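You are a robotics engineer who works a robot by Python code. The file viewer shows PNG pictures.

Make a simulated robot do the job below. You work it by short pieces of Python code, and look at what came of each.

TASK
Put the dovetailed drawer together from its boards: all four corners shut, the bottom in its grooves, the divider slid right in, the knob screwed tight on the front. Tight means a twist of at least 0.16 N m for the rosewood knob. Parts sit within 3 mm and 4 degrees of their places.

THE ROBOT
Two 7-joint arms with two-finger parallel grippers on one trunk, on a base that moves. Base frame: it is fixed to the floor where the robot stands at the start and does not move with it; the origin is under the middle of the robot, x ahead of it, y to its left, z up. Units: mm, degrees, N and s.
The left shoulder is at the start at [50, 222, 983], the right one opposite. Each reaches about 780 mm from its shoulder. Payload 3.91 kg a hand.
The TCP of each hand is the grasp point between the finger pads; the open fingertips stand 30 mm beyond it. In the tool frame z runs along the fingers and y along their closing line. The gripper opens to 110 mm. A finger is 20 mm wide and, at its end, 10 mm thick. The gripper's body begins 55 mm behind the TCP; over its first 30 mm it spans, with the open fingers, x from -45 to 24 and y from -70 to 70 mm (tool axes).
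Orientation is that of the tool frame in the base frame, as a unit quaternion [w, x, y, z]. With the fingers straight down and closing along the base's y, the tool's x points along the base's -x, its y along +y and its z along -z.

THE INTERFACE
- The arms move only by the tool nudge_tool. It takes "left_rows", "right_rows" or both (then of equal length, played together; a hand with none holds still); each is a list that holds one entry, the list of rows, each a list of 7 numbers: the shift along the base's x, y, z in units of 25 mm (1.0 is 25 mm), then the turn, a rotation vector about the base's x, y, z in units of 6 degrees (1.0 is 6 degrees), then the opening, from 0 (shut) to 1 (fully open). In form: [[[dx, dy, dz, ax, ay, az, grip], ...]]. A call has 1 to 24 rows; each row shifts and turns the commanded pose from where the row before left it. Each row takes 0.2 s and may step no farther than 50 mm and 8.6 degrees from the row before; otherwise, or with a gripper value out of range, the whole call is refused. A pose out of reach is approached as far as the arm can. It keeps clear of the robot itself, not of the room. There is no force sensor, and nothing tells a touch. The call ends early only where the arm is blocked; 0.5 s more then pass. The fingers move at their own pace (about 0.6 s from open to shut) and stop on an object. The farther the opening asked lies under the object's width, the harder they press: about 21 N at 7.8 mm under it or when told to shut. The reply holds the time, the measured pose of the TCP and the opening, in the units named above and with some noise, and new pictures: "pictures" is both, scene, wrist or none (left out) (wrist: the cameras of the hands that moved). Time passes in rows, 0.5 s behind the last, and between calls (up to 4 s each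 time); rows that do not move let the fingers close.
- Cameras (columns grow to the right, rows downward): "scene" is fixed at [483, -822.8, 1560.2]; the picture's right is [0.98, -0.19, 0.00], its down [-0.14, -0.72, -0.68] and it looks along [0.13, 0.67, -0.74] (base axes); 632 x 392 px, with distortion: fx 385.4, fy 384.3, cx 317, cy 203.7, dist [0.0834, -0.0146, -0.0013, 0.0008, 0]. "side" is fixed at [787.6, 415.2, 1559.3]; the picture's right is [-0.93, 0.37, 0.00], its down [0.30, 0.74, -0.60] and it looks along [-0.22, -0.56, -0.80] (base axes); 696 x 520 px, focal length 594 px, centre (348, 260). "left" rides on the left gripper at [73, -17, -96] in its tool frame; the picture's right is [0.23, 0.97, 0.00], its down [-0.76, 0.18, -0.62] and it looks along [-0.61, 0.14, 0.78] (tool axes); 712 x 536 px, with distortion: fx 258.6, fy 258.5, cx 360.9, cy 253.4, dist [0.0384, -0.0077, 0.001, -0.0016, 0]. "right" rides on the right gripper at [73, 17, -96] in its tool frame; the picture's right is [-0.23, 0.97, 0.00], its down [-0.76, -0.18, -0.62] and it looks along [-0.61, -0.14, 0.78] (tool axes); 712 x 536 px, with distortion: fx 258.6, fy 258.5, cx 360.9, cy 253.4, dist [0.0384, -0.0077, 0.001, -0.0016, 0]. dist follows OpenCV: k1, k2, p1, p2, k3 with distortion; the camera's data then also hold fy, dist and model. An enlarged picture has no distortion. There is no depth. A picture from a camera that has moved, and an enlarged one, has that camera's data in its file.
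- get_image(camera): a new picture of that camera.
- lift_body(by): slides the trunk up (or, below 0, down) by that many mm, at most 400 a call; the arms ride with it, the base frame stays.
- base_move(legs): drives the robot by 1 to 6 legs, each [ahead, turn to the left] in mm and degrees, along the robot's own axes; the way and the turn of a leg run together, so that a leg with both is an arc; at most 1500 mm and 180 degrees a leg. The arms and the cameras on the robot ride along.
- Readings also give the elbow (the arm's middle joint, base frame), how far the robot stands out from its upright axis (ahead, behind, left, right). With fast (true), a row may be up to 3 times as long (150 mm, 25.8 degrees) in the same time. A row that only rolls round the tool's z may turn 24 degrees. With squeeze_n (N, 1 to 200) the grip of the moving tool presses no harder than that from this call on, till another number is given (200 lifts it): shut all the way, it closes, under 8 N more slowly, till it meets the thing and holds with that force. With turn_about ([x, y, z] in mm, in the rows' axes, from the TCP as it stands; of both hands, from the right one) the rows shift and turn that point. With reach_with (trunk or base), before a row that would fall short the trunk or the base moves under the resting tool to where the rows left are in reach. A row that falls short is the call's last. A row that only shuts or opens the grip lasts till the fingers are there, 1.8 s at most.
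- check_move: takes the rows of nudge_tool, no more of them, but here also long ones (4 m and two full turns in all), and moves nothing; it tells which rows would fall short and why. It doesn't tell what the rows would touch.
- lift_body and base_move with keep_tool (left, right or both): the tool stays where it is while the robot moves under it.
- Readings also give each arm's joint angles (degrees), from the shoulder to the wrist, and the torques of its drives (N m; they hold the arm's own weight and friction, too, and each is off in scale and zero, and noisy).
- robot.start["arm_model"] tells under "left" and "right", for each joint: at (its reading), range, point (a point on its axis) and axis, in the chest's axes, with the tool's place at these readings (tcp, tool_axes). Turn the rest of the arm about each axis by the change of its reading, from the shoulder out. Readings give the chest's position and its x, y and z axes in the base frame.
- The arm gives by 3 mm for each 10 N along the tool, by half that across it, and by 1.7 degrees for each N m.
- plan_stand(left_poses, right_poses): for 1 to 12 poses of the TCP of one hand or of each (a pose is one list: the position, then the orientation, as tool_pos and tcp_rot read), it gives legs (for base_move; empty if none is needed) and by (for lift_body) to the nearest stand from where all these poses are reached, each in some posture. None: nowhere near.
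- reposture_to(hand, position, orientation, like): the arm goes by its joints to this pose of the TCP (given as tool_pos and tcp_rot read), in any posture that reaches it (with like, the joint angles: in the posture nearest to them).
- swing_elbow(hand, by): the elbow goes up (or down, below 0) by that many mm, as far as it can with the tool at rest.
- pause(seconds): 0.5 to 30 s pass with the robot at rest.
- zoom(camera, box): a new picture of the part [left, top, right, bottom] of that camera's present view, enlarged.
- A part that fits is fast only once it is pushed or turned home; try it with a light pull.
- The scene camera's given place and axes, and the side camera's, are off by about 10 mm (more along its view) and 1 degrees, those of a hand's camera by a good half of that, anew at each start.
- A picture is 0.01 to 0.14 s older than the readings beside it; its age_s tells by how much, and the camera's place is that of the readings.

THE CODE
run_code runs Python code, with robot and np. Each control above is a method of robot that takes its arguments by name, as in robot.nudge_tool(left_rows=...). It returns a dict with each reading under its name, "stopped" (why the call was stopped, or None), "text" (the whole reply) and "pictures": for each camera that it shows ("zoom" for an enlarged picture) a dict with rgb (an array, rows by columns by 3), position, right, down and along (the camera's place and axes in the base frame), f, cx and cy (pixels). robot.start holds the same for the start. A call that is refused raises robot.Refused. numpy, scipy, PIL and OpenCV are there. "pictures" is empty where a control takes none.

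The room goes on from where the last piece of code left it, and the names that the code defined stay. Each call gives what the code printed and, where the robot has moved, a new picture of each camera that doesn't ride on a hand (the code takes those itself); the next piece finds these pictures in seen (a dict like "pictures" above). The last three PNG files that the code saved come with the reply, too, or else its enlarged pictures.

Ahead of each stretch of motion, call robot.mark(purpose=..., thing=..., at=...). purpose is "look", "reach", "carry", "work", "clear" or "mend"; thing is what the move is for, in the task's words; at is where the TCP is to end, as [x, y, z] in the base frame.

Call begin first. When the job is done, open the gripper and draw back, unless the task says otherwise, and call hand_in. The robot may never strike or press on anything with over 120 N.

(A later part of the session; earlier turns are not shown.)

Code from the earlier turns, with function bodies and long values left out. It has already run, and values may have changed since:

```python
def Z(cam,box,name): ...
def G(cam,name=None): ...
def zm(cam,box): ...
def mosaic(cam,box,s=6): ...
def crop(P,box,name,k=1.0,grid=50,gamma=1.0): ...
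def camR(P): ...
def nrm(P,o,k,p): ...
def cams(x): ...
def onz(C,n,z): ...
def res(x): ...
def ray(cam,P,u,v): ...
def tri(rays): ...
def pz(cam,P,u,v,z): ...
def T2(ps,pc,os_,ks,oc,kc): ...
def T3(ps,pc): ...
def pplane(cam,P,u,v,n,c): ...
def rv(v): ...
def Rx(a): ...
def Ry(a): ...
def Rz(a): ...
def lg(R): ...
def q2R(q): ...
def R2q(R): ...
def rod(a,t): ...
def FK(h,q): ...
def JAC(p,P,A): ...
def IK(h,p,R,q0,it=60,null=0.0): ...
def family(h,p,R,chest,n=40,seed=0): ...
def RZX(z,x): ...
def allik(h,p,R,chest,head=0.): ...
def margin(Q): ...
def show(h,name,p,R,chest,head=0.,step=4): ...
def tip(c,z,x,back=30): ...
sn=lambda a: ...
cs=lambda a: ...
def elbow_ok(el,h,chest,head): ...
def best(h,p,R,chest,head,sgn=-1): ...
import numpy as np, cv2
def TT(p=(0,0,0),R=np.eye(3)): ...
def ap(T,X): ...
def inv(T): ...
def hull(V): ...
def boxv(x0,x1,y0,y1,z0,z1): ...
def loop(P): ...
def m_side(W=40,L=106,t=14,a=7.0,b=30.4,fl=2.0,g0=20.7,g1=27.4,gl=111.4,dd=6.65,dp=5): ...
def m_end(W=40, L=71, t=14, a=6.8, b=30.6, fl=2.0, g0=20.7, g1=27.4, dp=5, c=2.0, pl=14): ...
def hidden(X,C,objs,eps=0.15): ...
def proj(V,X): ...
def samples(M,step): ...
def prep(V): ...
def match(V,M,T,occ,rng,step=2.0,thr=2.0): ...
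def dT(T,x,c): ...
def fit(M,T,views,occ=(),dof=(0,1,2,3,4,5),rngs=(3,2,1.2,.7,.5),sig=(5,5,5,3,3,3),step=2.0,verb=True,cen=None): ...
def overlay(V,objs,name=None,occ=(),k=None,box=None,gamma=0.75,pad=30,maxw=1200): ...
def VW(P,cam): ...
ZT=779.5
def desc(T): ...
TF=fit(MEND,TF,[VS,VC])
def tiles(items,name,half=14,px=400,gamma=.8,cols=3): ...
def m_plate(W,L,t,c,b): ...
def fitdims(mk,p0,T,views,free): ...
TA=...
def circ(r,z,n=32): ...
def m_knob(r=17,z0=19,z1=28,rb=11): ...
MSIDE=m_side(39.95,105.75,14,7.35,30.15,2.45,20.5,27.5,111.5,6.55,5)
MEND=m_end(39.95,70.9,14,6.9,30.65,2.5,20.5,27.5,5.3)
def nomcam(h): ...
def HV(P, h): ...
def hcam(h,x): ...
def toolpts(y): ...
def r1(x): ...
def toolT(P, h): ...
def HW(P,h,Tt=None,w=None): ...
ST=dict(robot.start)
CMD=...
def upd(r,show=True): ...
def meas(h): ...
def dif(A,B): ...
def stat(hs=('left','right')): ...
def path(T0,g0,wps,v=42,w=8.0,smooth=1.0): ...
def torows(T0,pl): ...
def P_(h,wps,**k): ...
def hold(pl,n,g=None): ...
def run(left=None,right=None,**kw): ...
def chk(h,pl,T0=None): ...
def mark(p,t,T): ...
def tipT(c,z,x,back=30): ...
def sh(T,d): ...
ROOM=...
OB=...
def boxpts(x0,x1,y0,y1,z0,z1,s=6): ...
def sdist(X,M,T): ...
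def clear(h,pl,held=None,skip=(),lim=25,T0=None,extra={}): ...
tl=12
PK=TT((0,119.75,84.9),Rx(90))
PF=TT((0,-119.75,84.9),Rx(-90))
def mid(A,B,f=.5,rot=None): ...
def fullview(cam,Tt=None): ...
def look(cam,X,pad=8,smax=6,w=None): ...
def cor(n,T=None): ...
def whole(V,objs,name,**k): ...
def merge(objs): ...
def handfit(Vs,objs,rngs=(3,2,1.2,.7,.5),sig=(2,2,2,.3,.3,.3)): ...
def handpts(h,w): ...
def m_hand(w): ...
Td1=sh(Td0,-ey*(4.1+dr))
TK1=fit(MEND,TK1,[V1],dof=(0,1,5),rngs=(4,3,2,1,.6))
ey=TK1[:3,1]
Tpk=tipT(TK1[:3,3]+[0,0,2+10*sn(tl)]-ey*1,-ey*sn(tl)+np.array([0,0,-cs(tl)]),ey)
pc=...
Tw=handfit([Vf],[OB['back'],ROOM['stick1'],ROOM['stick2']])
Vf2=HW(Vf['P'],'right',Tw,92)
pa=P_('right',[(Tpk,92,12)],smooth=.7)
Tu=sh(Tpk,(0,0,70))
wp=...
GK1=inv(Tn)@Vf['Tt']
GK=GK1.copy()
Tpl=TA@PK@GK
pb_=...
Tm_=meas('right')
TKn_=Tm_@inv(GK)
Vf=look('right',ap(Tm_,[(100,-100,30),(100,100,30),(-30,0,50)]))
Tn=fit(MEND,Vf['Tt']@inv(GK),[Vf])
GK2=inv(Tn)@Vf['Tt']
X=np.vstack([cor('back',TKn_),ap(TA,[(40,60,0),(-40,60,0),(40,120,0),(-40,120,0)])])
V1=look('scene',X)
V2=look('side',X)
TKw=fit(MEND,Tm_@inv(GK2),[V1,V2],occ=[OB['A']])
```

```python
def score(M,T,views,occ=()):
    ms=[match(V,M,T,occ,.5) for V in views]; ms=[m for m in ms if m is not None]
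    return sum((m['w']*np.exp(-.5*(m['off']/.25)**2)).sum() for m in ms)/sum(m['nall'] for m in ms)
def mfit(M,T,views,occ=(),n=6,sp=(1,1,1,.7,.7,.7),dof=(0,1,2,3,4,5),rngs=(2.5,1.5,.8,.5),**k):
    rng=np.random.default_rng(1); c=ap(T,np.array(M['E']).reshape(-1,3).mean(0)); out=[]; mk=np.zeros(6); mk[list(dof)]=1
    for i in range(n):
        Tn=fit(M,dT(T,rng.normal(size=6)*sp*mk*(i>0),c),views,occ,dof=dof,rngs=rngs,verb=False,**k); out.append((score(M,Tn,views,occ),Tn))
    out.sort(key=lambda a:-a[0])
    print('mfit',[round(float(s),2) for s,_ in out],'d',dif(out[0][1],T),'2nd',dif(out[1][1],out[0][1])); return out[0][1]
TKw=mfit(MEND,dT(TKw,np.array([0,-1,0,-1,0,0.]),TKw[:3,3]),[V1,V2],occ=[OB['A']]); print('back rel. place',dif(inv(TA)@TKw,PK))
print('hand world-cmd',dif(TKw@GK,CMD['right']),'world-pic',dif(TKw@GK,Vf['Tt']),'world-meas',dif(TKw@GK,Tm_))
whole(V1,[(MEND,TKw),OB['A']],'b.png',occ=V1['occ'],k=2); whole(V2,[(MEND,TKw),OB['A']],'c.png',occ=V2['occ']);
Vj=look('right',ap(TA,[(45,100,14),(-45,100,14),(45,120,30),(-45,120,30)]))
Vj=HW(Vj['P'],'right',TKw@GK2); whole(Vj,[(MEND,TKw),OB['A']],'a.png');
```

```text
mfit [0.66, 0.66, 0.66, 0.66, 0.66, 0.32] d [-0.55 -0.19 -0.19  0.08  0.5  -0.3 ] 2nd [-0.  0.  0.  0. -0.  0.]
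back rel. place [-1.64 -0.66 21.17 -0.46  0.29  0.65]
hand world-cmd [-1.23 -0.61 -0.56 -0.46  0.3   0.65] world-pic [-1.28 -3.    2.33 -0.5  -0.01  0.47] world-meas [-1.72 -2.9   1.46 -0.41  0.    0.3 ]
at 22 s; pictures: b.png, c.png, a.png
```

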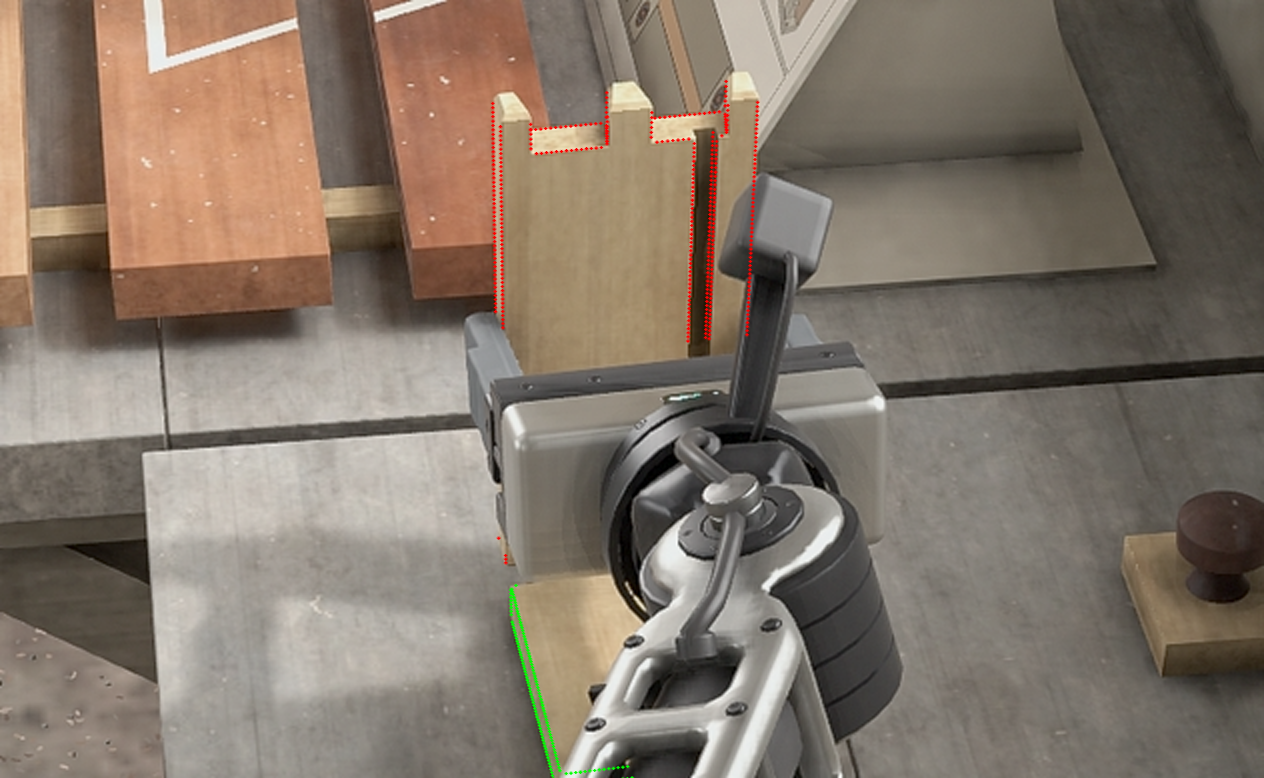

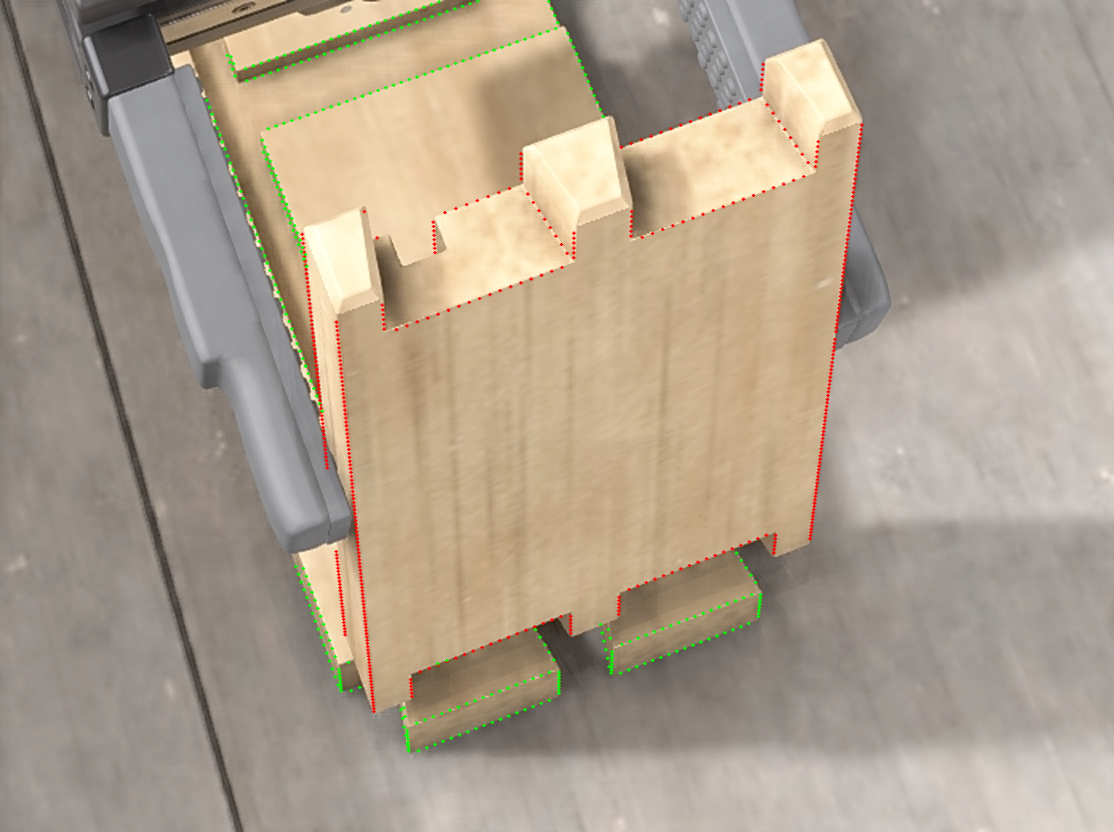

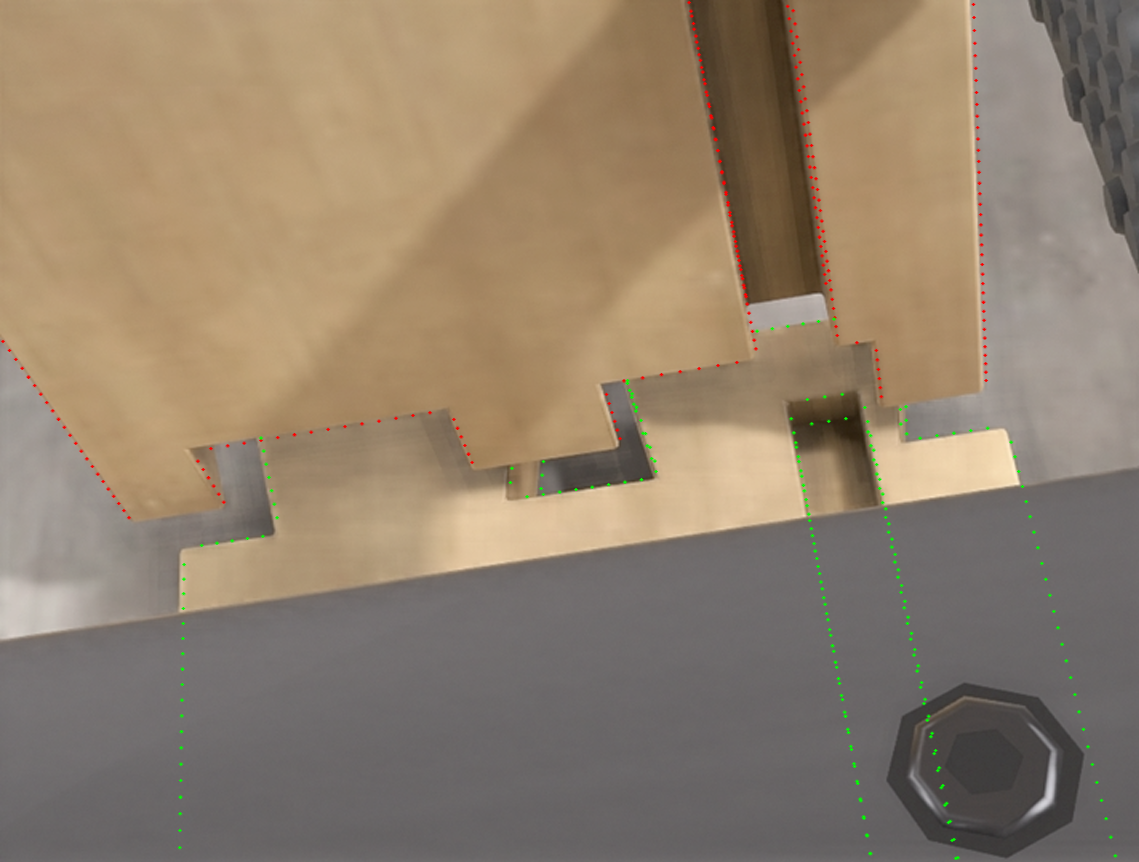

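```python
GK=GK2.copy(); CMD['right']=TKw@GK
Tpl=TA@sh(PK,(0,0.4,0))@GK
run(right=P_('right',[(sh(Tpl,(0,0,15.5)),0,4)],smooth=.5)); stat(['right'])
def measK():
    global V1,V2
    V1=look('scene',X); V2=look('side',X)
    T=mfit(MEND,CMD['right']@inv(GK),[V1,V2],occ=[OB['A']],n=4); A=fit(MSIDE,OB['A'][1],[V1,V2],occ=[(MEND,T)],dof=(0,1,5),rngs=(2,1.2,.7,.5))
    print('back rel. place',dif(inv(A)@T,PK),'foot',ap(inv(A)@T,(0,-85,7))-ap(PK,(0,-85,7))); return T,A
TKw,A_=measK(); whole(V2,[(MEND,TKw),(MSIDE,A_)],'c.png',occ=V2['occ']);
```

```text
t 23.0 chest [273.9, 0.4, 1147.5] [276.3, -1.8, 0.1]
right [681.5, 133.8, 884.4] meas-cmd [-0.34  3.41 -0.75  0.32 -0.38  0.26] w 79.3 
   q [47.2, 19.3, -75.3, 86.4, -57.6, 26.9, -76.3] el [538.1, -301.9, 952.7] 
   tq [12.38, -1.74, 5.54, 4.4, 0.59, -0.25, 0.1]
mfit [0.72, 0.72, 0.72, 0.72] d [-0.91 -0.22  0.67 -0.11 -0.33  0.  ] 2nd [ 0.  0.  0.  0. -0.  0.]
fit d [ 0.   -0.02  0.    0.    0.    0.01] n [(81, 82), (247, 247)] med 0.096 sd [0.09 0.08 0.08]
back rel. place [-0.89  0.19 16.17 -0.11 -0.33 -0.01] foot [-0.41  0.04 16.18]
at 23 s; pictures: scene, side, c.png
```

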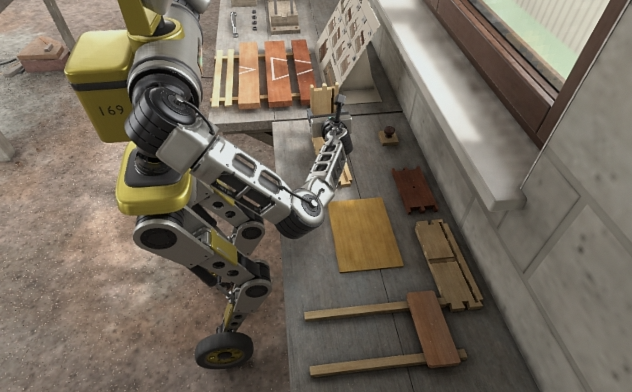

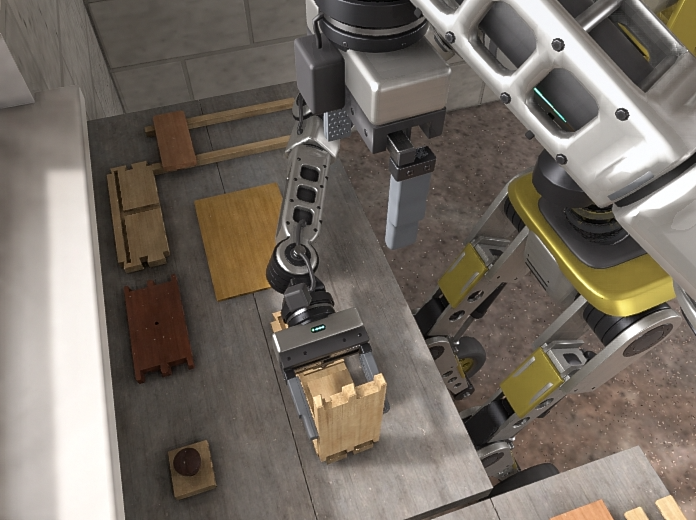

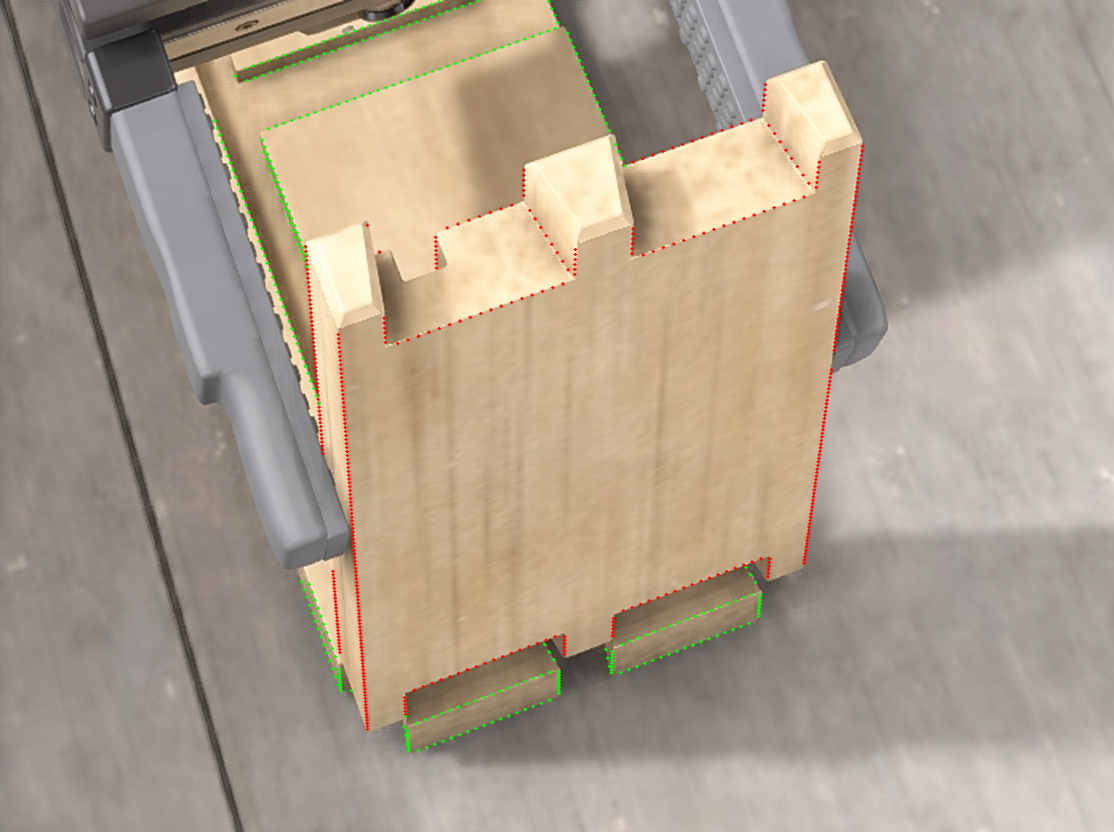

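```python
def force(h,tq0,q=None):
    # force and moment at the TCP that explain the change of the drive torques
    q=ST[h+'_joint angles'] if q is None else q; p,R,P,A=FK(h,q); J=np.vstack([np.cross(A,p-P).T/1000,A.T]); W=np.array([1,1,1,1,4,4,4.])
    d=np.array(ST[h+'_joint torques'])-tq0
    F=np.linalg.lstsq(np.vstack([J.T*W[:,None],np.diag([.01,.01,.01,.3,.3,.3])]),np.r_[d*W,np.zeros(6)],rcond=None)[0]; return F.round(2)
tq0=np.array(ST['right_joint torques'])
CMD['right']=TKw@GK
Tpl=TA@sh(PK,(0,0.3,0))@GK
mark('work','back board',Tpl)
run(right=P_('right',[(sh(Tpl,(0,0,13)),0,3),(sh(Tpl,(0,0,-1.5)),0,4)],smooth=.5)); stat(['right']); print('push',force('right',tq0))
TKw,A_=measK(); whole(V2,[(MEND,TKw),(MSIDE,A_)],'c.png',occ=V2['occ']);
```

```text
t 24.4 chest [273.5, 0.3, 1147.6] [276.3, -1.9, 0.1]
right [682.9, 130.7, 868.1] meas-cmd [ 1.06  0.41 -0.05  1.01 -0.05  0.11] w 79.3 
   q [44.0, 17.9, -72.9, 83.2, -56.2, 29.2, -81.0] el [527.9, -296.2, 943.9] 
   tq [10.75, -1.0, 3.97, 2.92, 0.24, -0.21, 0.08]
push [ 0.84  1.3  -5.24  0.22 -0.    0.08]
mfit [0.63, 0.63, 0.63, 0.63] d [ 0.41 -0.21  1.59  0.66 -0.03  0.16] 2nd [ 0.13  0.33  0.03  0.27 -0.13  0.08]
fit d [ 0.09  0.07  0.    0.    0.   -0.15] n [(51, 51), (172, 174)] med 0.087 sd [0.09 0.1  0.09]
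back rel. place [ 0.01  0.02  0.09  0.66 -0.03  0.32] foot [0.09 1.   0.01]
at 24 s; pictures: scene, side, c.png
```

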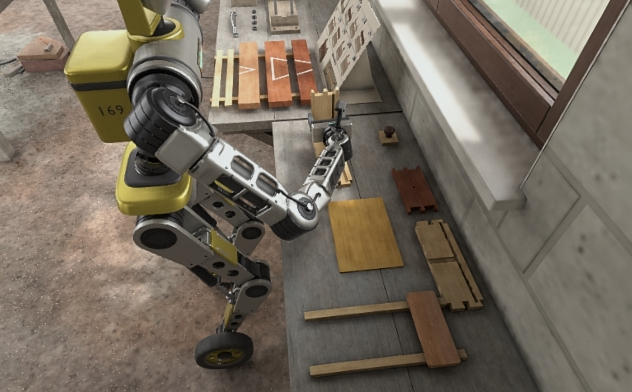

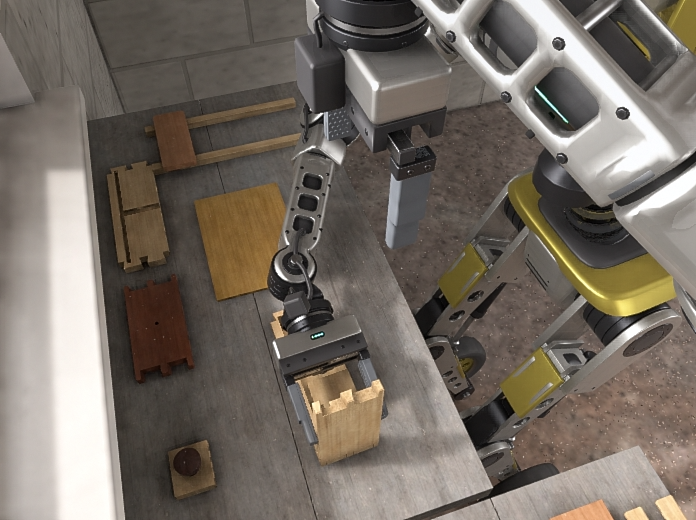

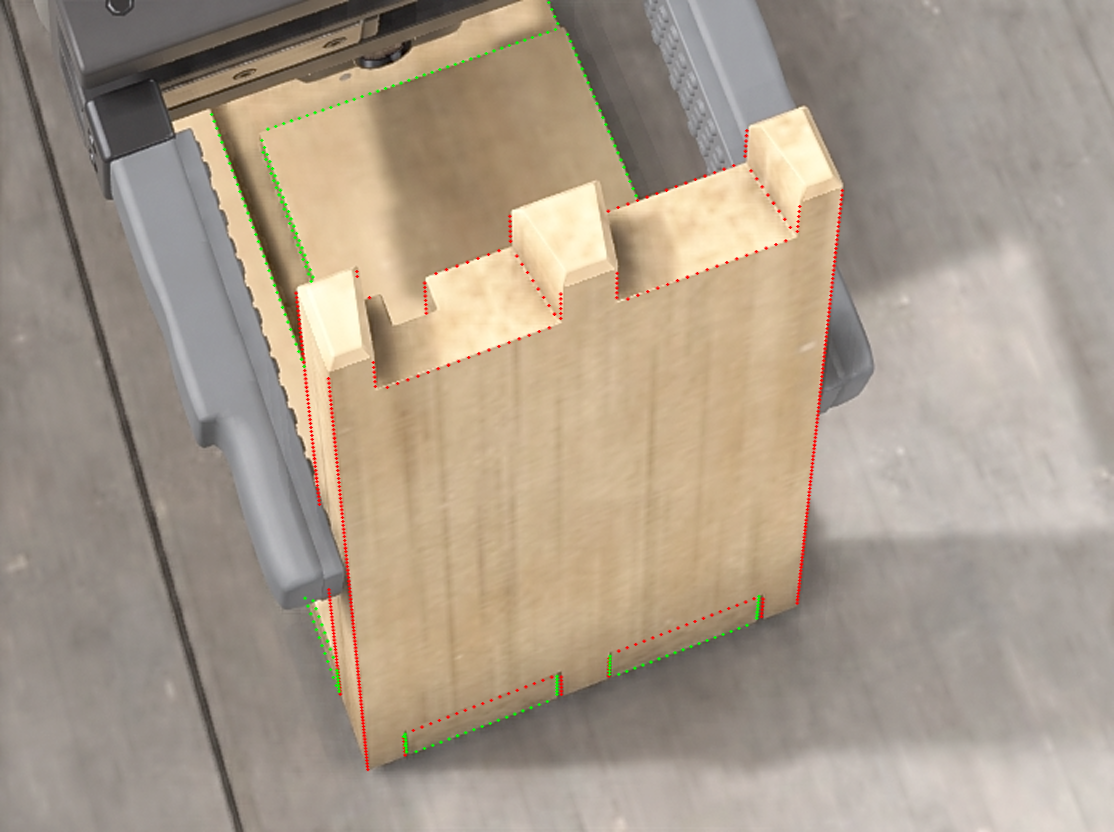

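```python
Vj=look('right',ap(TA,[(45,100,14),(-45,100,14),(45,120,30),(-45,120,30)])); whole(Vj,[],'a.png')
Vs=look('side',ap(TA,[(45,120,0),(-45,120,0),(45,120,30),(-45,120,30)])); crop(Vs,[100,130,600,420],'b.png',2.6,grid=0)
```

```text
at 24 s; pictures: a.png, b.png
```

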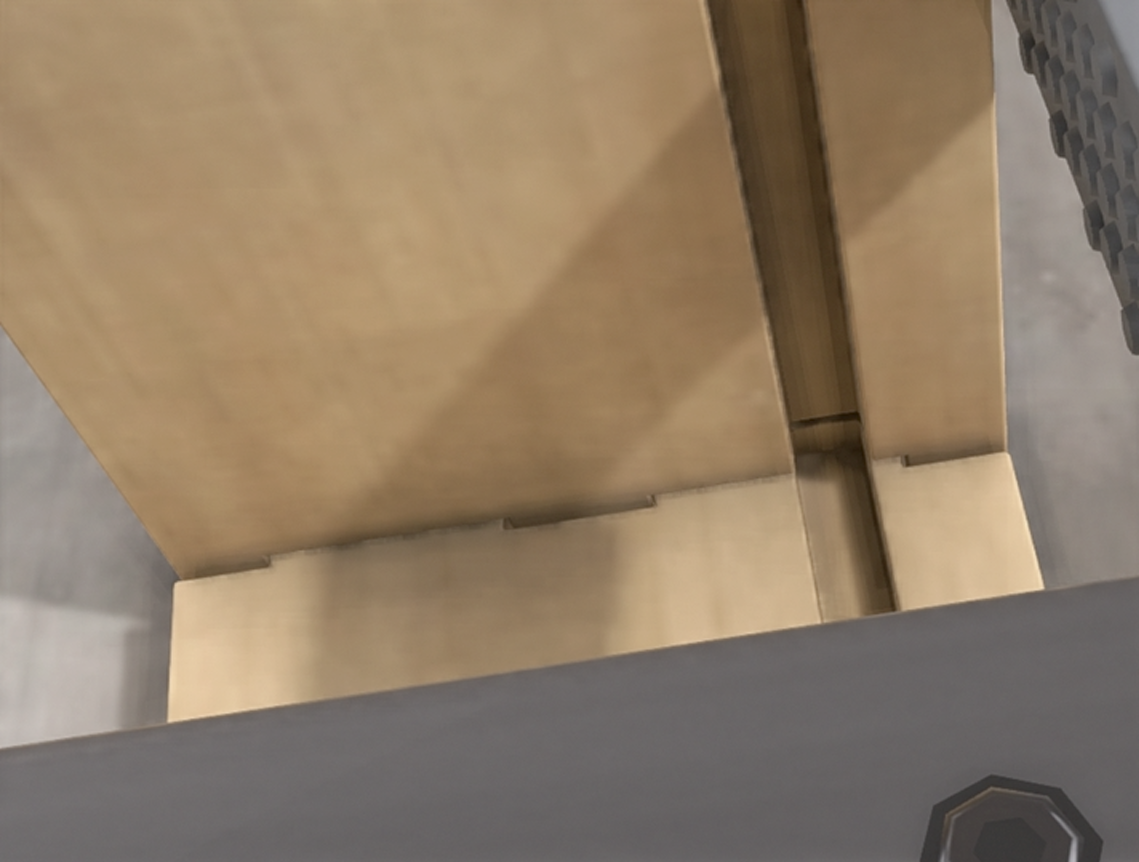

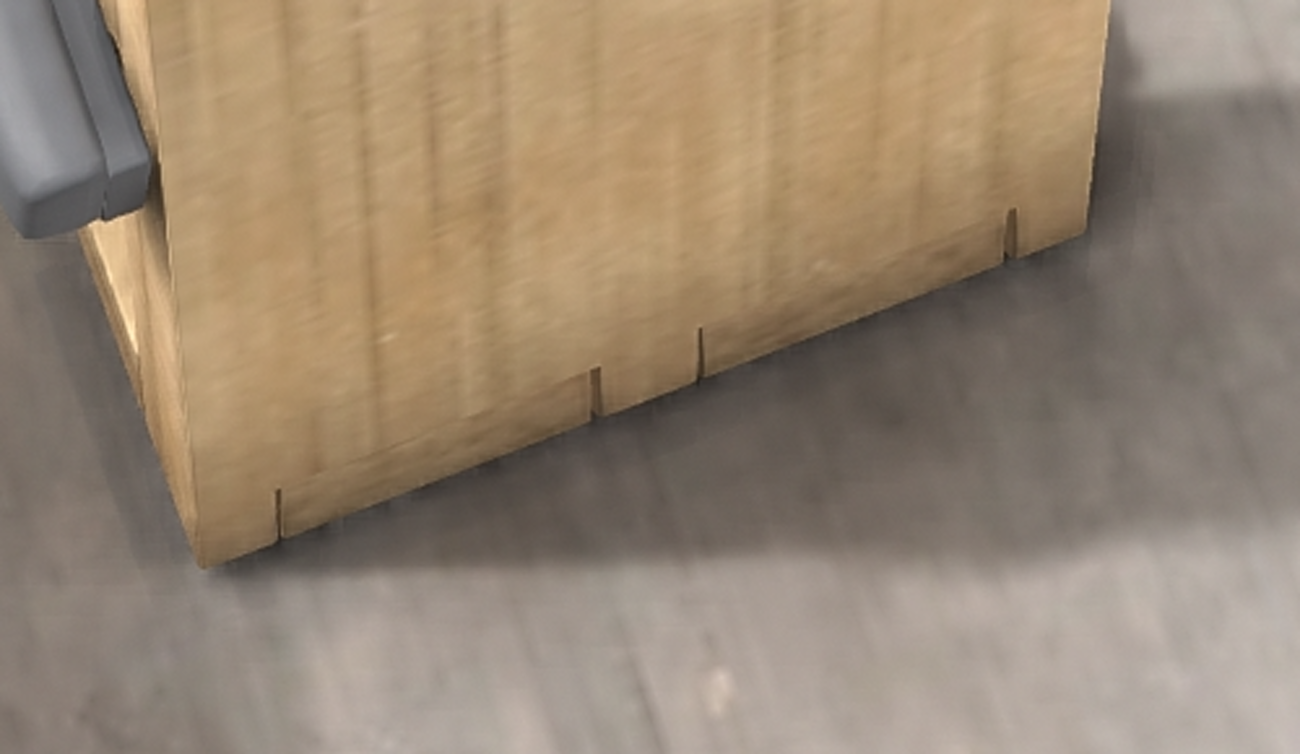

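```python
def rotab(T,r,c): return dT(T,np.r_[0,0,0,r].astype(float),np.array(c,float))
c=ap(TKw,(0,0,7)); Tbefore=CMD['right'].copy()
run(right=P_('right',[(sh(rotab(CMD['right'],[-1.6,0,-.2],c),(0,-0.3,-3)),0,1.5)],smooth=.5)); stat(['right']); print('push',force('right',tq0))
V1=look('scene',X); V2=look('side',X)
def again(name,T,views,occ=(),**k): return mfit(OB[name][0],T,views,occ=occ,n=4,**k)
TKw=again('back',TKw,[V1,V2],[OB['A']]); A_=fit(MSIDE,A_,[V1,V2],occ=[(MEND,TKw)],rngs=(2,1.2,.7,.5),sig=(3,3,.3,.1,.1,2))
print('back rel. place',dif(inv(A_)@TKw,PK),'foot',ap(inv(A_)@TKw,(0,-85,7))-ap(PK,(0,-85,7)),'A',dif(A_,TA))
Vj=look('right',ap(TA,[(45,100,14),(-45,100,14),(45,120,30),(-45,120,30)])); whole(Vj,[],'a.png')
```

```text
t 25.3 chest [273.6, 0.5, 1147.5] [272.9, -2.4, 0.1]
right [682.1, 134.2, 869.8] meas-cmd [ 0.36  4.09  3.91  1.52 -0.12  0.15] w 79.3 
   q [45.3, 18.2, -74.5, 84.0, -57.4, 27.7, -78.7] el [531.2, -293.9, 946.1] 
   tq [10.52, 0.92, 2.66, 2.7, -0.13, 0.01, 0.18]
push [-2.95 -2.66 -3.9  -0.95 -0.03 -0.63]
mfit [0.65, 0.64, 0.64, 0.64] d [-0.1   0.99 -0.15 -1.06  0.02 -0.38] 2nd [ 0.19  0.48  0.05  0.37 -0.19  0.16]
fit d [ 0.01  0.14  0.09  0.3   0.02 -0.  ] n [(58, 59), (176, 177)] med 0.056 sd [0.09 0.16 0.34 0.33 0.18 0.09]
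back rel. place [-0.13  1.27 -0.79 -0.7  -0.04 -0.07] foot [-0.09  0.24 -0.7 ] A [ 0.09  0.26  0.09  0.3   0.02 -0.15]
at 25 s; pictures: scene, side, a.png
```

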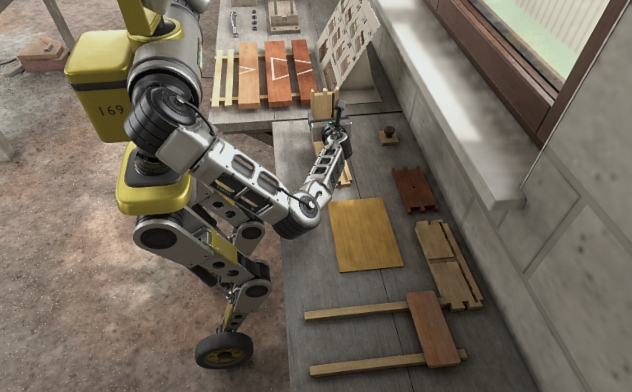

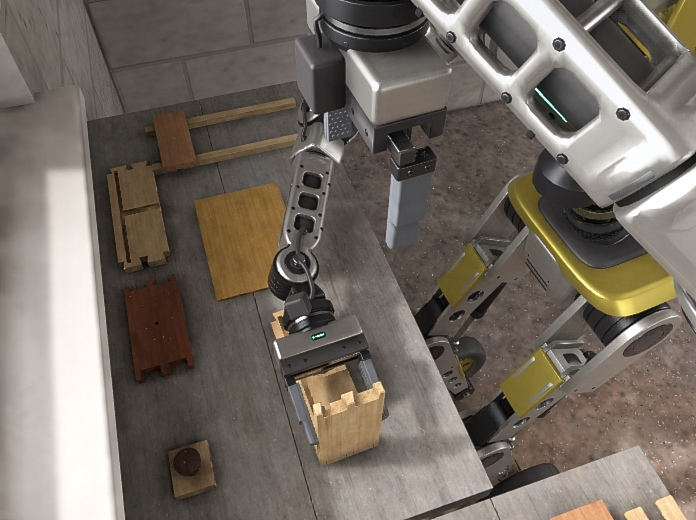

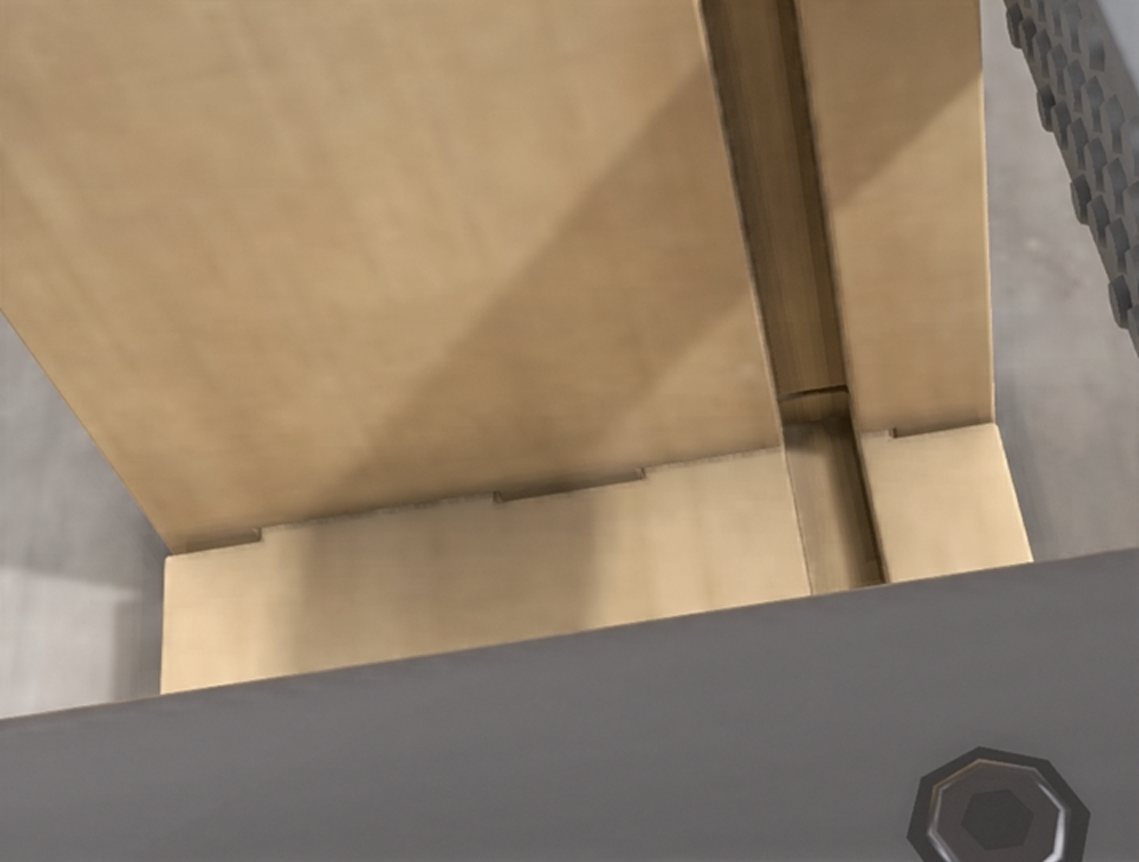

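```python
Tpress=CMD['right'].copy()
Tfree=TA@sh(PK,(0,0.6,0))@GK
run(right=P_('right',[(sh(Tfree,(0,0,3.5)),0,3)],smooth=.5)); stat(['right']); print('push',force('right',tq0))
V1=look('scene',X); V2=look('side',X)
TKw=again('back',CMD['right']@inv(GK),[V1,V2],[OB['A']])
Vj=look('right',ap(TA,[(45,100,14),(-45,100,14),(45,120,30),(-45,120,30)])); whole(Vj,[],'a.png')
Vs=look('side',ap(TA,[(45,120,0),(-45,120,0),(45,120,30),(-45,120,30)])); overlay(Vs,[OB['A']],'b.png',box=[100,130,600,420],k=2.6,occ=[(MEND,TKw)])
print('back rel. table place',dif(inv(TA)@TKw,PK))
```

```text
t 26.3 chest [273.9, 0.4, 1147.4] [272.8, -2.5, 0.1]
right [681.1, 132.1, 871.1] meas-cmd [-0.74  1.51 -2.05  0.66 -0.21 -0.33] w 79.3 
   q [44.9, 18.5, -74.0, 84.6, -57.2, 27.7, -79.1] el [530.5, -295.9, 945.6] 
   tq [12.99, -1.06, 5.01, 4.96, 0.53, -0.22, 0.16]
push [-2.99 -2.35  2.83 -0.78 -0.03 -0.58]
mfit [0.57, 0.57, 0.57, 0.57] d [-0.47  0.01 -0.74  0.31 -0.06 -0.17] 2nd [-0.01  0.   -0.   -0.   -0.01  0.01]
back rel. table place [-0.47  0.61  2.76  0.31 -0.05 -0.17]
at 26 s; pictures: scene, side, a.png, b.png
```

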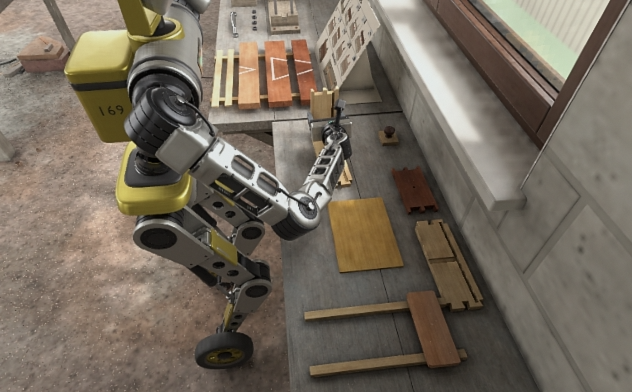

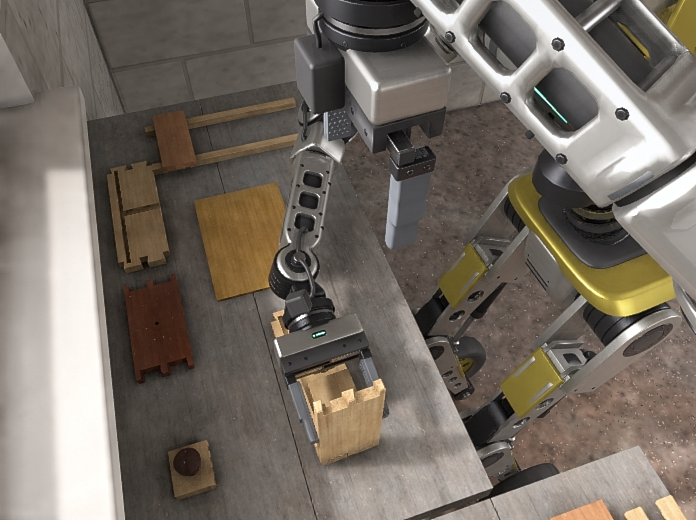

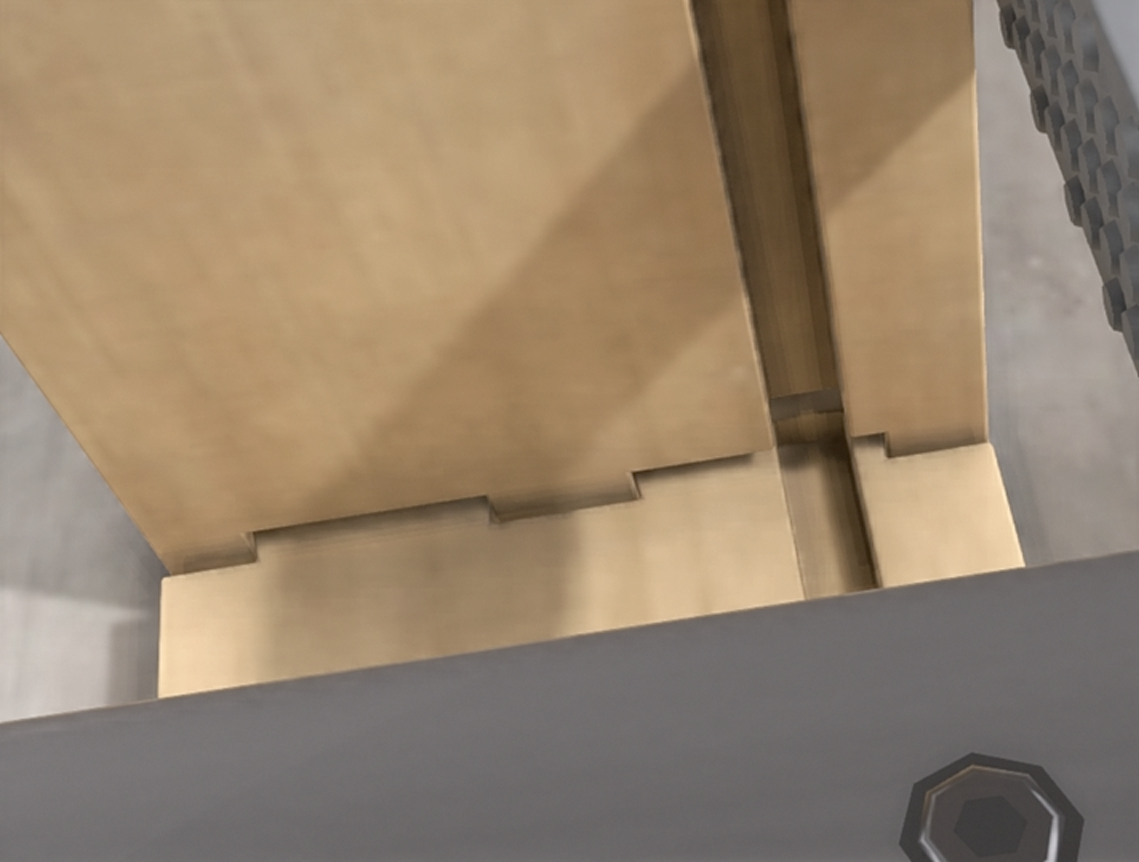

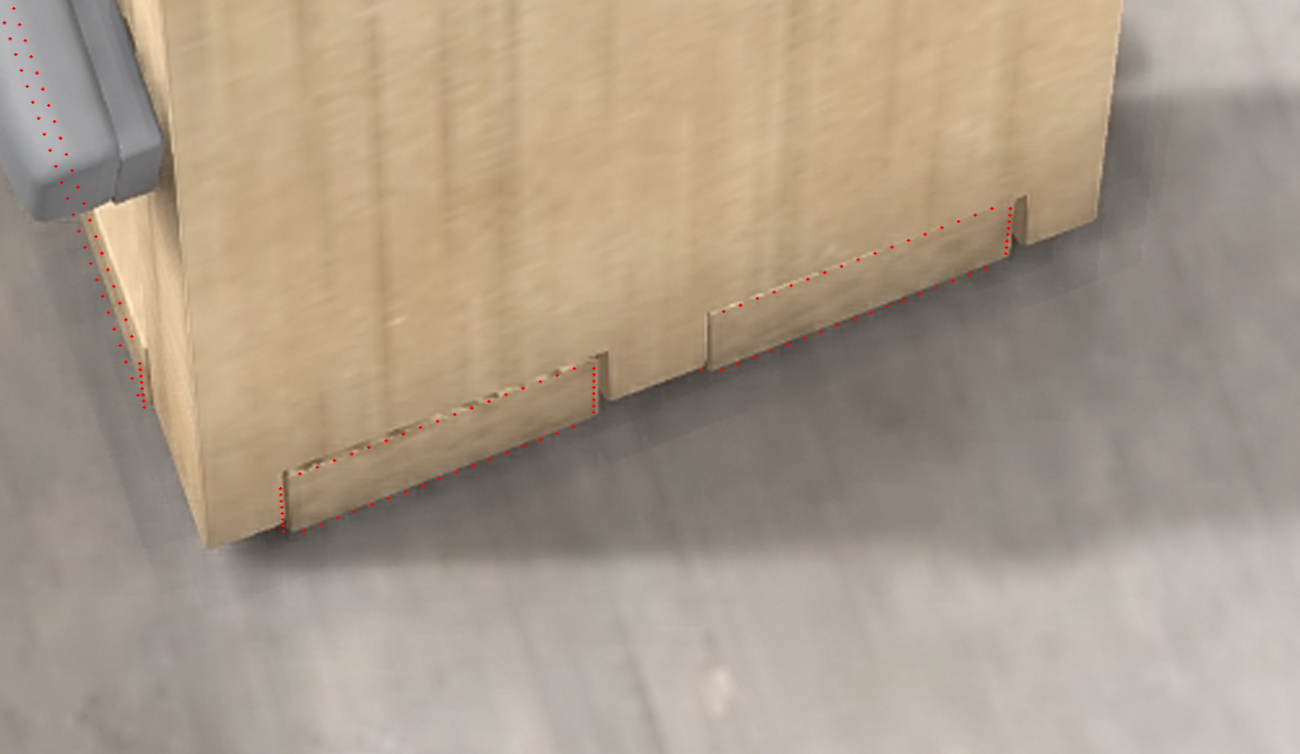

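```python
def wristpush(T,F):
    """commanded pose that gives about the force F (N, base axes) at the fingertips with the hand staying at T"""
    F=np.array(F,float); Wc=ap(T,(0,0,-190)); M=np.cross((ap(T,(0,0,22))-Wc)/1000,F)
    return sh(rotab(T,M*1.7,Wc),F*0.3)
CMD['right']=TKw@GK
A_=fit(MSIDE,TA,[V1,V2],occ=[(MEND,TKw)],dof=(0,1,5),rngs=(2,1.2,.7,.5)); 
Tpl=A_@sh(PK,(0,0.25,0))@GK
pl=P_('right',[(sh(Tpl,(0,0,2.2)),0,1.5),(Tpl,0,2),(wristpush(Tpl,(0,0,-8)),0,4,1.2)],smooth=.4); print(len(pl))
run(right=pl); stat(['right']); print('push',force('right',tq0))
V1=look('scene',X); V2=look('side',X)
TKw=again('back',Tpl@inv(GK),[V1,V2],[OB['A']]); A_=fit(MSIDE,A_,[V1,V2],occ=[(MEND,TKw)],dof=(0,1,5),rngs=(2,1.2,.7,.5))
print('back rel. place',dif(inv(A_)@TKw,PK),'foot',ap(inv(A_)@TKw,(0,-85,7))-ap(PK,(0,-85,7)),'A',dif(A_,TA))
Vj=look('right',ap(TA,[(45,100,14),(-45,100,14),(45,120,30),(-45,120,30)])); whole(Vj,[],'a.png')
```

```text
fit d [-0.36 -0.22  0.    0.    0.    0.04] n [(57, 58), (175, 175)] med 0.109 sd [0.1  0.09 0.1 ]
6
t 27.9 chest [272.1, -0.3, 1145.9] [272.8, -2.4, 0.1]
right [681.2, 133.5, 868.1] meas-cmd [-0.19  5.63  9.95  2.1  -0.04  0.3 ] w 79.1 
   q [45.8, 18.4, -74.9, 84.0, -57.6, 28.3, -78.0] el [534.3, -298.2, 948.2] 
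   tq [6.42, 4.59, -1.58, -1.85, -1.41, 0.33, 0.14]
push [ -0.76  -2.41 -17.11  -1.11  -0.05  -0.46]
mfit [0.63, 0.63, 0.63, 0.63] d [-0.92 -0.12 -0.16 -0.04 -0.13  0.44] 2nd [ 0.  0. -0.  0. -0. -0.]
fit d [-0.32 -0.07  0.    0.    0.    0.21] n [(59, 61), (188, 188)] med 0.094 sd [0.1  0.1  0.09]
back rel. place [-0.15  0.2  -0.16 -0.04 -0.13  0.23] foot [ 0.06  0.15 -0.15] A [-0.68 -0.3   0.    0.    0.    0.25]
at 28 s; pictures: scene, side, a.png
```

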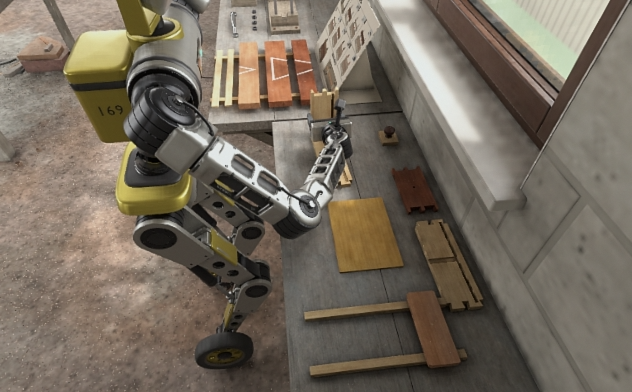

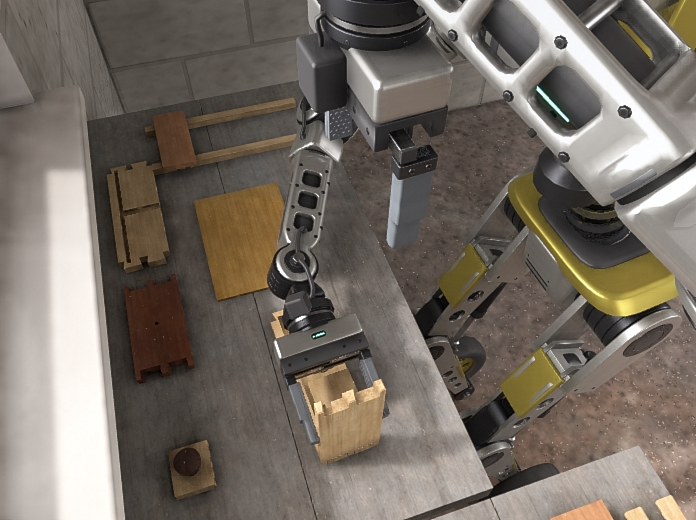

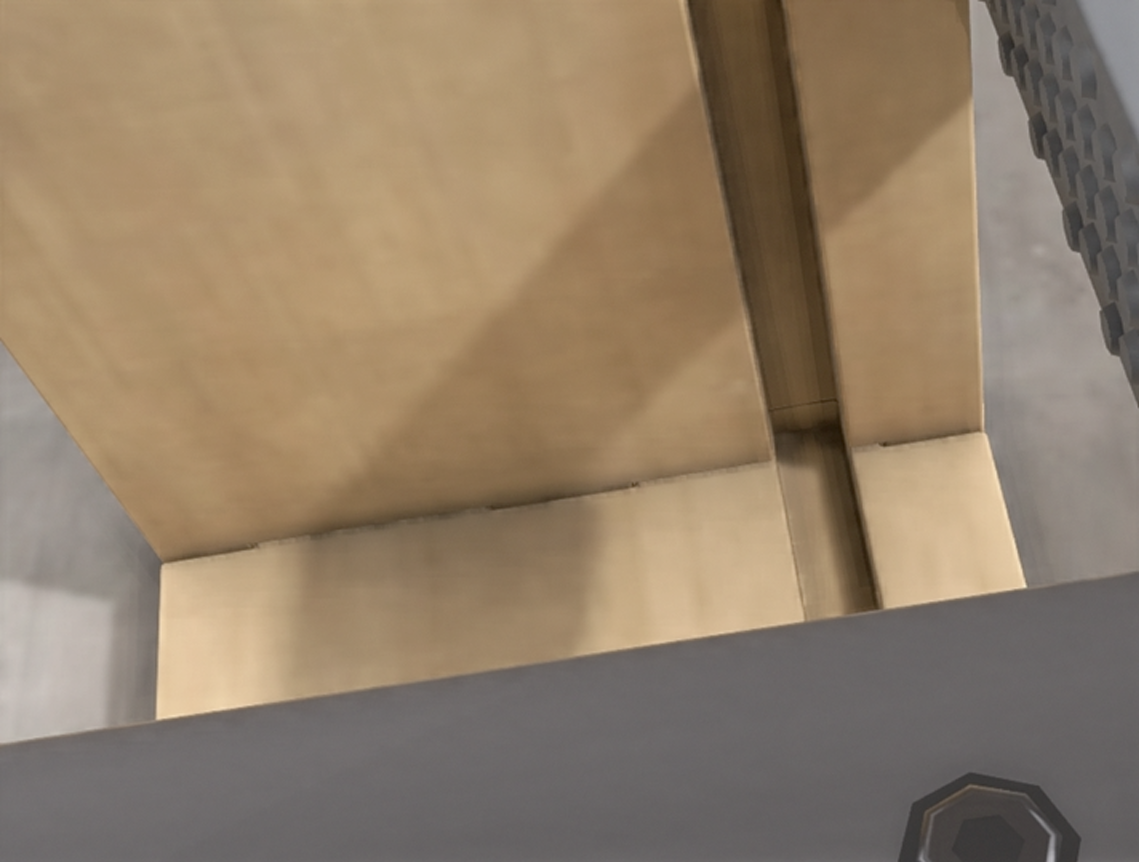

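```python
OB['A'][1]=A_; TA=A_; OB['back'][1]=TA@sh(PK,(0,.2,0))
ef=TF[:3,0].copy(); ef[2]=0; ef/=np.linalg.norm(ef); eg=np.array([-ef[1],ef[0],0]); cf=np.r_[TF[:2,3],ZT]; up=np.array([0,0,1.])
def hookT(edge,e,tilt,h,top,gap):
    """fingers lean forward by tilt; lowest corner h above the bench; side of finger gap behind the top edge"""
    z=e*sn(tilt)-up*cs(tilt); x=e*cs(tilt)+up*sn(tilt)
    low=np.r_[edge[:2],ZT+h]+e*((top-h)*np.tan(np.radians(tilt))+gap)
    return tipT(low+10*x,z,x)
Th0=hookT(cf+ef*40,ef,50,6,14,3); Th1=sh(Th0,-ef*(3+44))
rel=P_('right',[(sh(Tpl,(0,0,.3)),0,7,1.6)],smooth=.4); rel=hold(rel,1,98)
W1=sh(Tpl,(0,-50,10)); W3=sh(Th0,(-25,0,35))
W2=mid(W1,W3,.5); W2=sh(W2,(-10,-15,25))
pr=path(rel[-1][0],98,[(W1,98,25),(W2,80),(W3,70),(sh(Th0,(0,0,16)),70,18)])
print(len(rel),len(pr)); clear('right',pr+[(Th0,70)],T0=rel[-1][0]); clear('right',[(Th1,70)],T0=Th0,skip=('front',))
TF1=sh(TF,-ef*44); cf1=cf-ef*44
tl=14; Tpf=tipT(cf1+eg*8+up*(2+10*sn(tl)),-eg*sn(tl)-up*cs(tl),eg); GF=inv(TF1)@Tpf; Tplf=TA@PF@GF
ch=np.array(ST['chest position'])
for n,T in (('h0',Th0),('pf',Tpf),('plf',Tplf)): show('right',n,T[:3,3],T[:3,:3],ch)
p2=path(Th0,70,[(Th1,70),(sh(Th1,(-5,0,40)),),(sh(Tpf,(0,0,40)),92),(Tpf,92),(sh(Tpf,(-10,0,50)),),(sh(Tplf,(0,-20,70)),),(Tplf,)])
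chk('right',rel+pr+[(Th0,70)]+p2)
```

```text
4 18
clear right 19 [(('fing', 'front'), (2.2, 18)), (('fing', 'table'), (6.0, 18)), (('fing', 'back'), (7.9, 1)), (('fing', 'wall'), (12.1, 17)), (('cam', 'sill'), (13.9, 16)), (('body', 'front'), (21.6, 18))]
clear right 1 [(('fing', 'table'), (6.0, 0))]
h0 wrist [ 768. -117.  935.]
    + [ 30  -9  -8  69 162  52  17] [ 487 -171  902] m 2
    + [  86   15 -129   69 -148   41  107] [ 612 -283 1112] m 16
    + [  92    8 -144   69 -145   36  119] [ 619 -253 1141] m 3
    - [  31   -7  -11   69  -16  -53 -160] [ 489 -181  902] m 12
    - [  64   22  -89   69   19  -51 -102] [ 577 -315 1022] m 45
    - [  92    8 -144   69   35  -36  -61] [ 619 -253 1141] m 3
pf wrist [837. -59. 997.]
    + [ 52 -16  -6  43 161 100 -73] [ 560 -139  986] m 3
    + [  74    4  -91   43 -109   87  -46] [ 609 -223 1065] m 27
    + [  92   -5 -144   43  -56   67  -48] [ 618 -185 1138] m 3
    - [  52  -15   -9   43  -15 -101  108] [ 562 -145  986] m 8
    - [ 74   4 -91  43  71 -87 134] [ 609 -223 1065] m 27
    - [  92   -5 -144   43  124  -67  132] [ 618 -185 1138] m 3
plf wrist [ 679. -280.  926.]
    + [  12    2    8   95 -101  102  -75] [ 402 -238  859] m 13
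    + [ 19  39 -31  95 -64  64 -80] [ 417 -401  927] m 49
    + [  95  -22  145   95  109  111 -168] [ 603 -123 1156] m 1
    - [  12    2    8   95   79 -102  105] [ 402 -238  859] m 13
    - [ 18  36 -27  95 113 -67 101] [ 413 -392  918] m 48
    - [  95  -22  145   95  -71 -111   12] [ 603 -123 1156] m 1
check right 56 rows: right hand would fall short: row 16, 17, 18, 19, 20, 21, 22, 23, 24 (row 16: joint 7 at its end (1 is at the shoulder); short by 7.0 mm and 24.0 degrees; another posture of the arm reaches the last pose; with reach_with the robot looks for a place from which the rows are in reach)
at 28 s; pictures: scene, side
```

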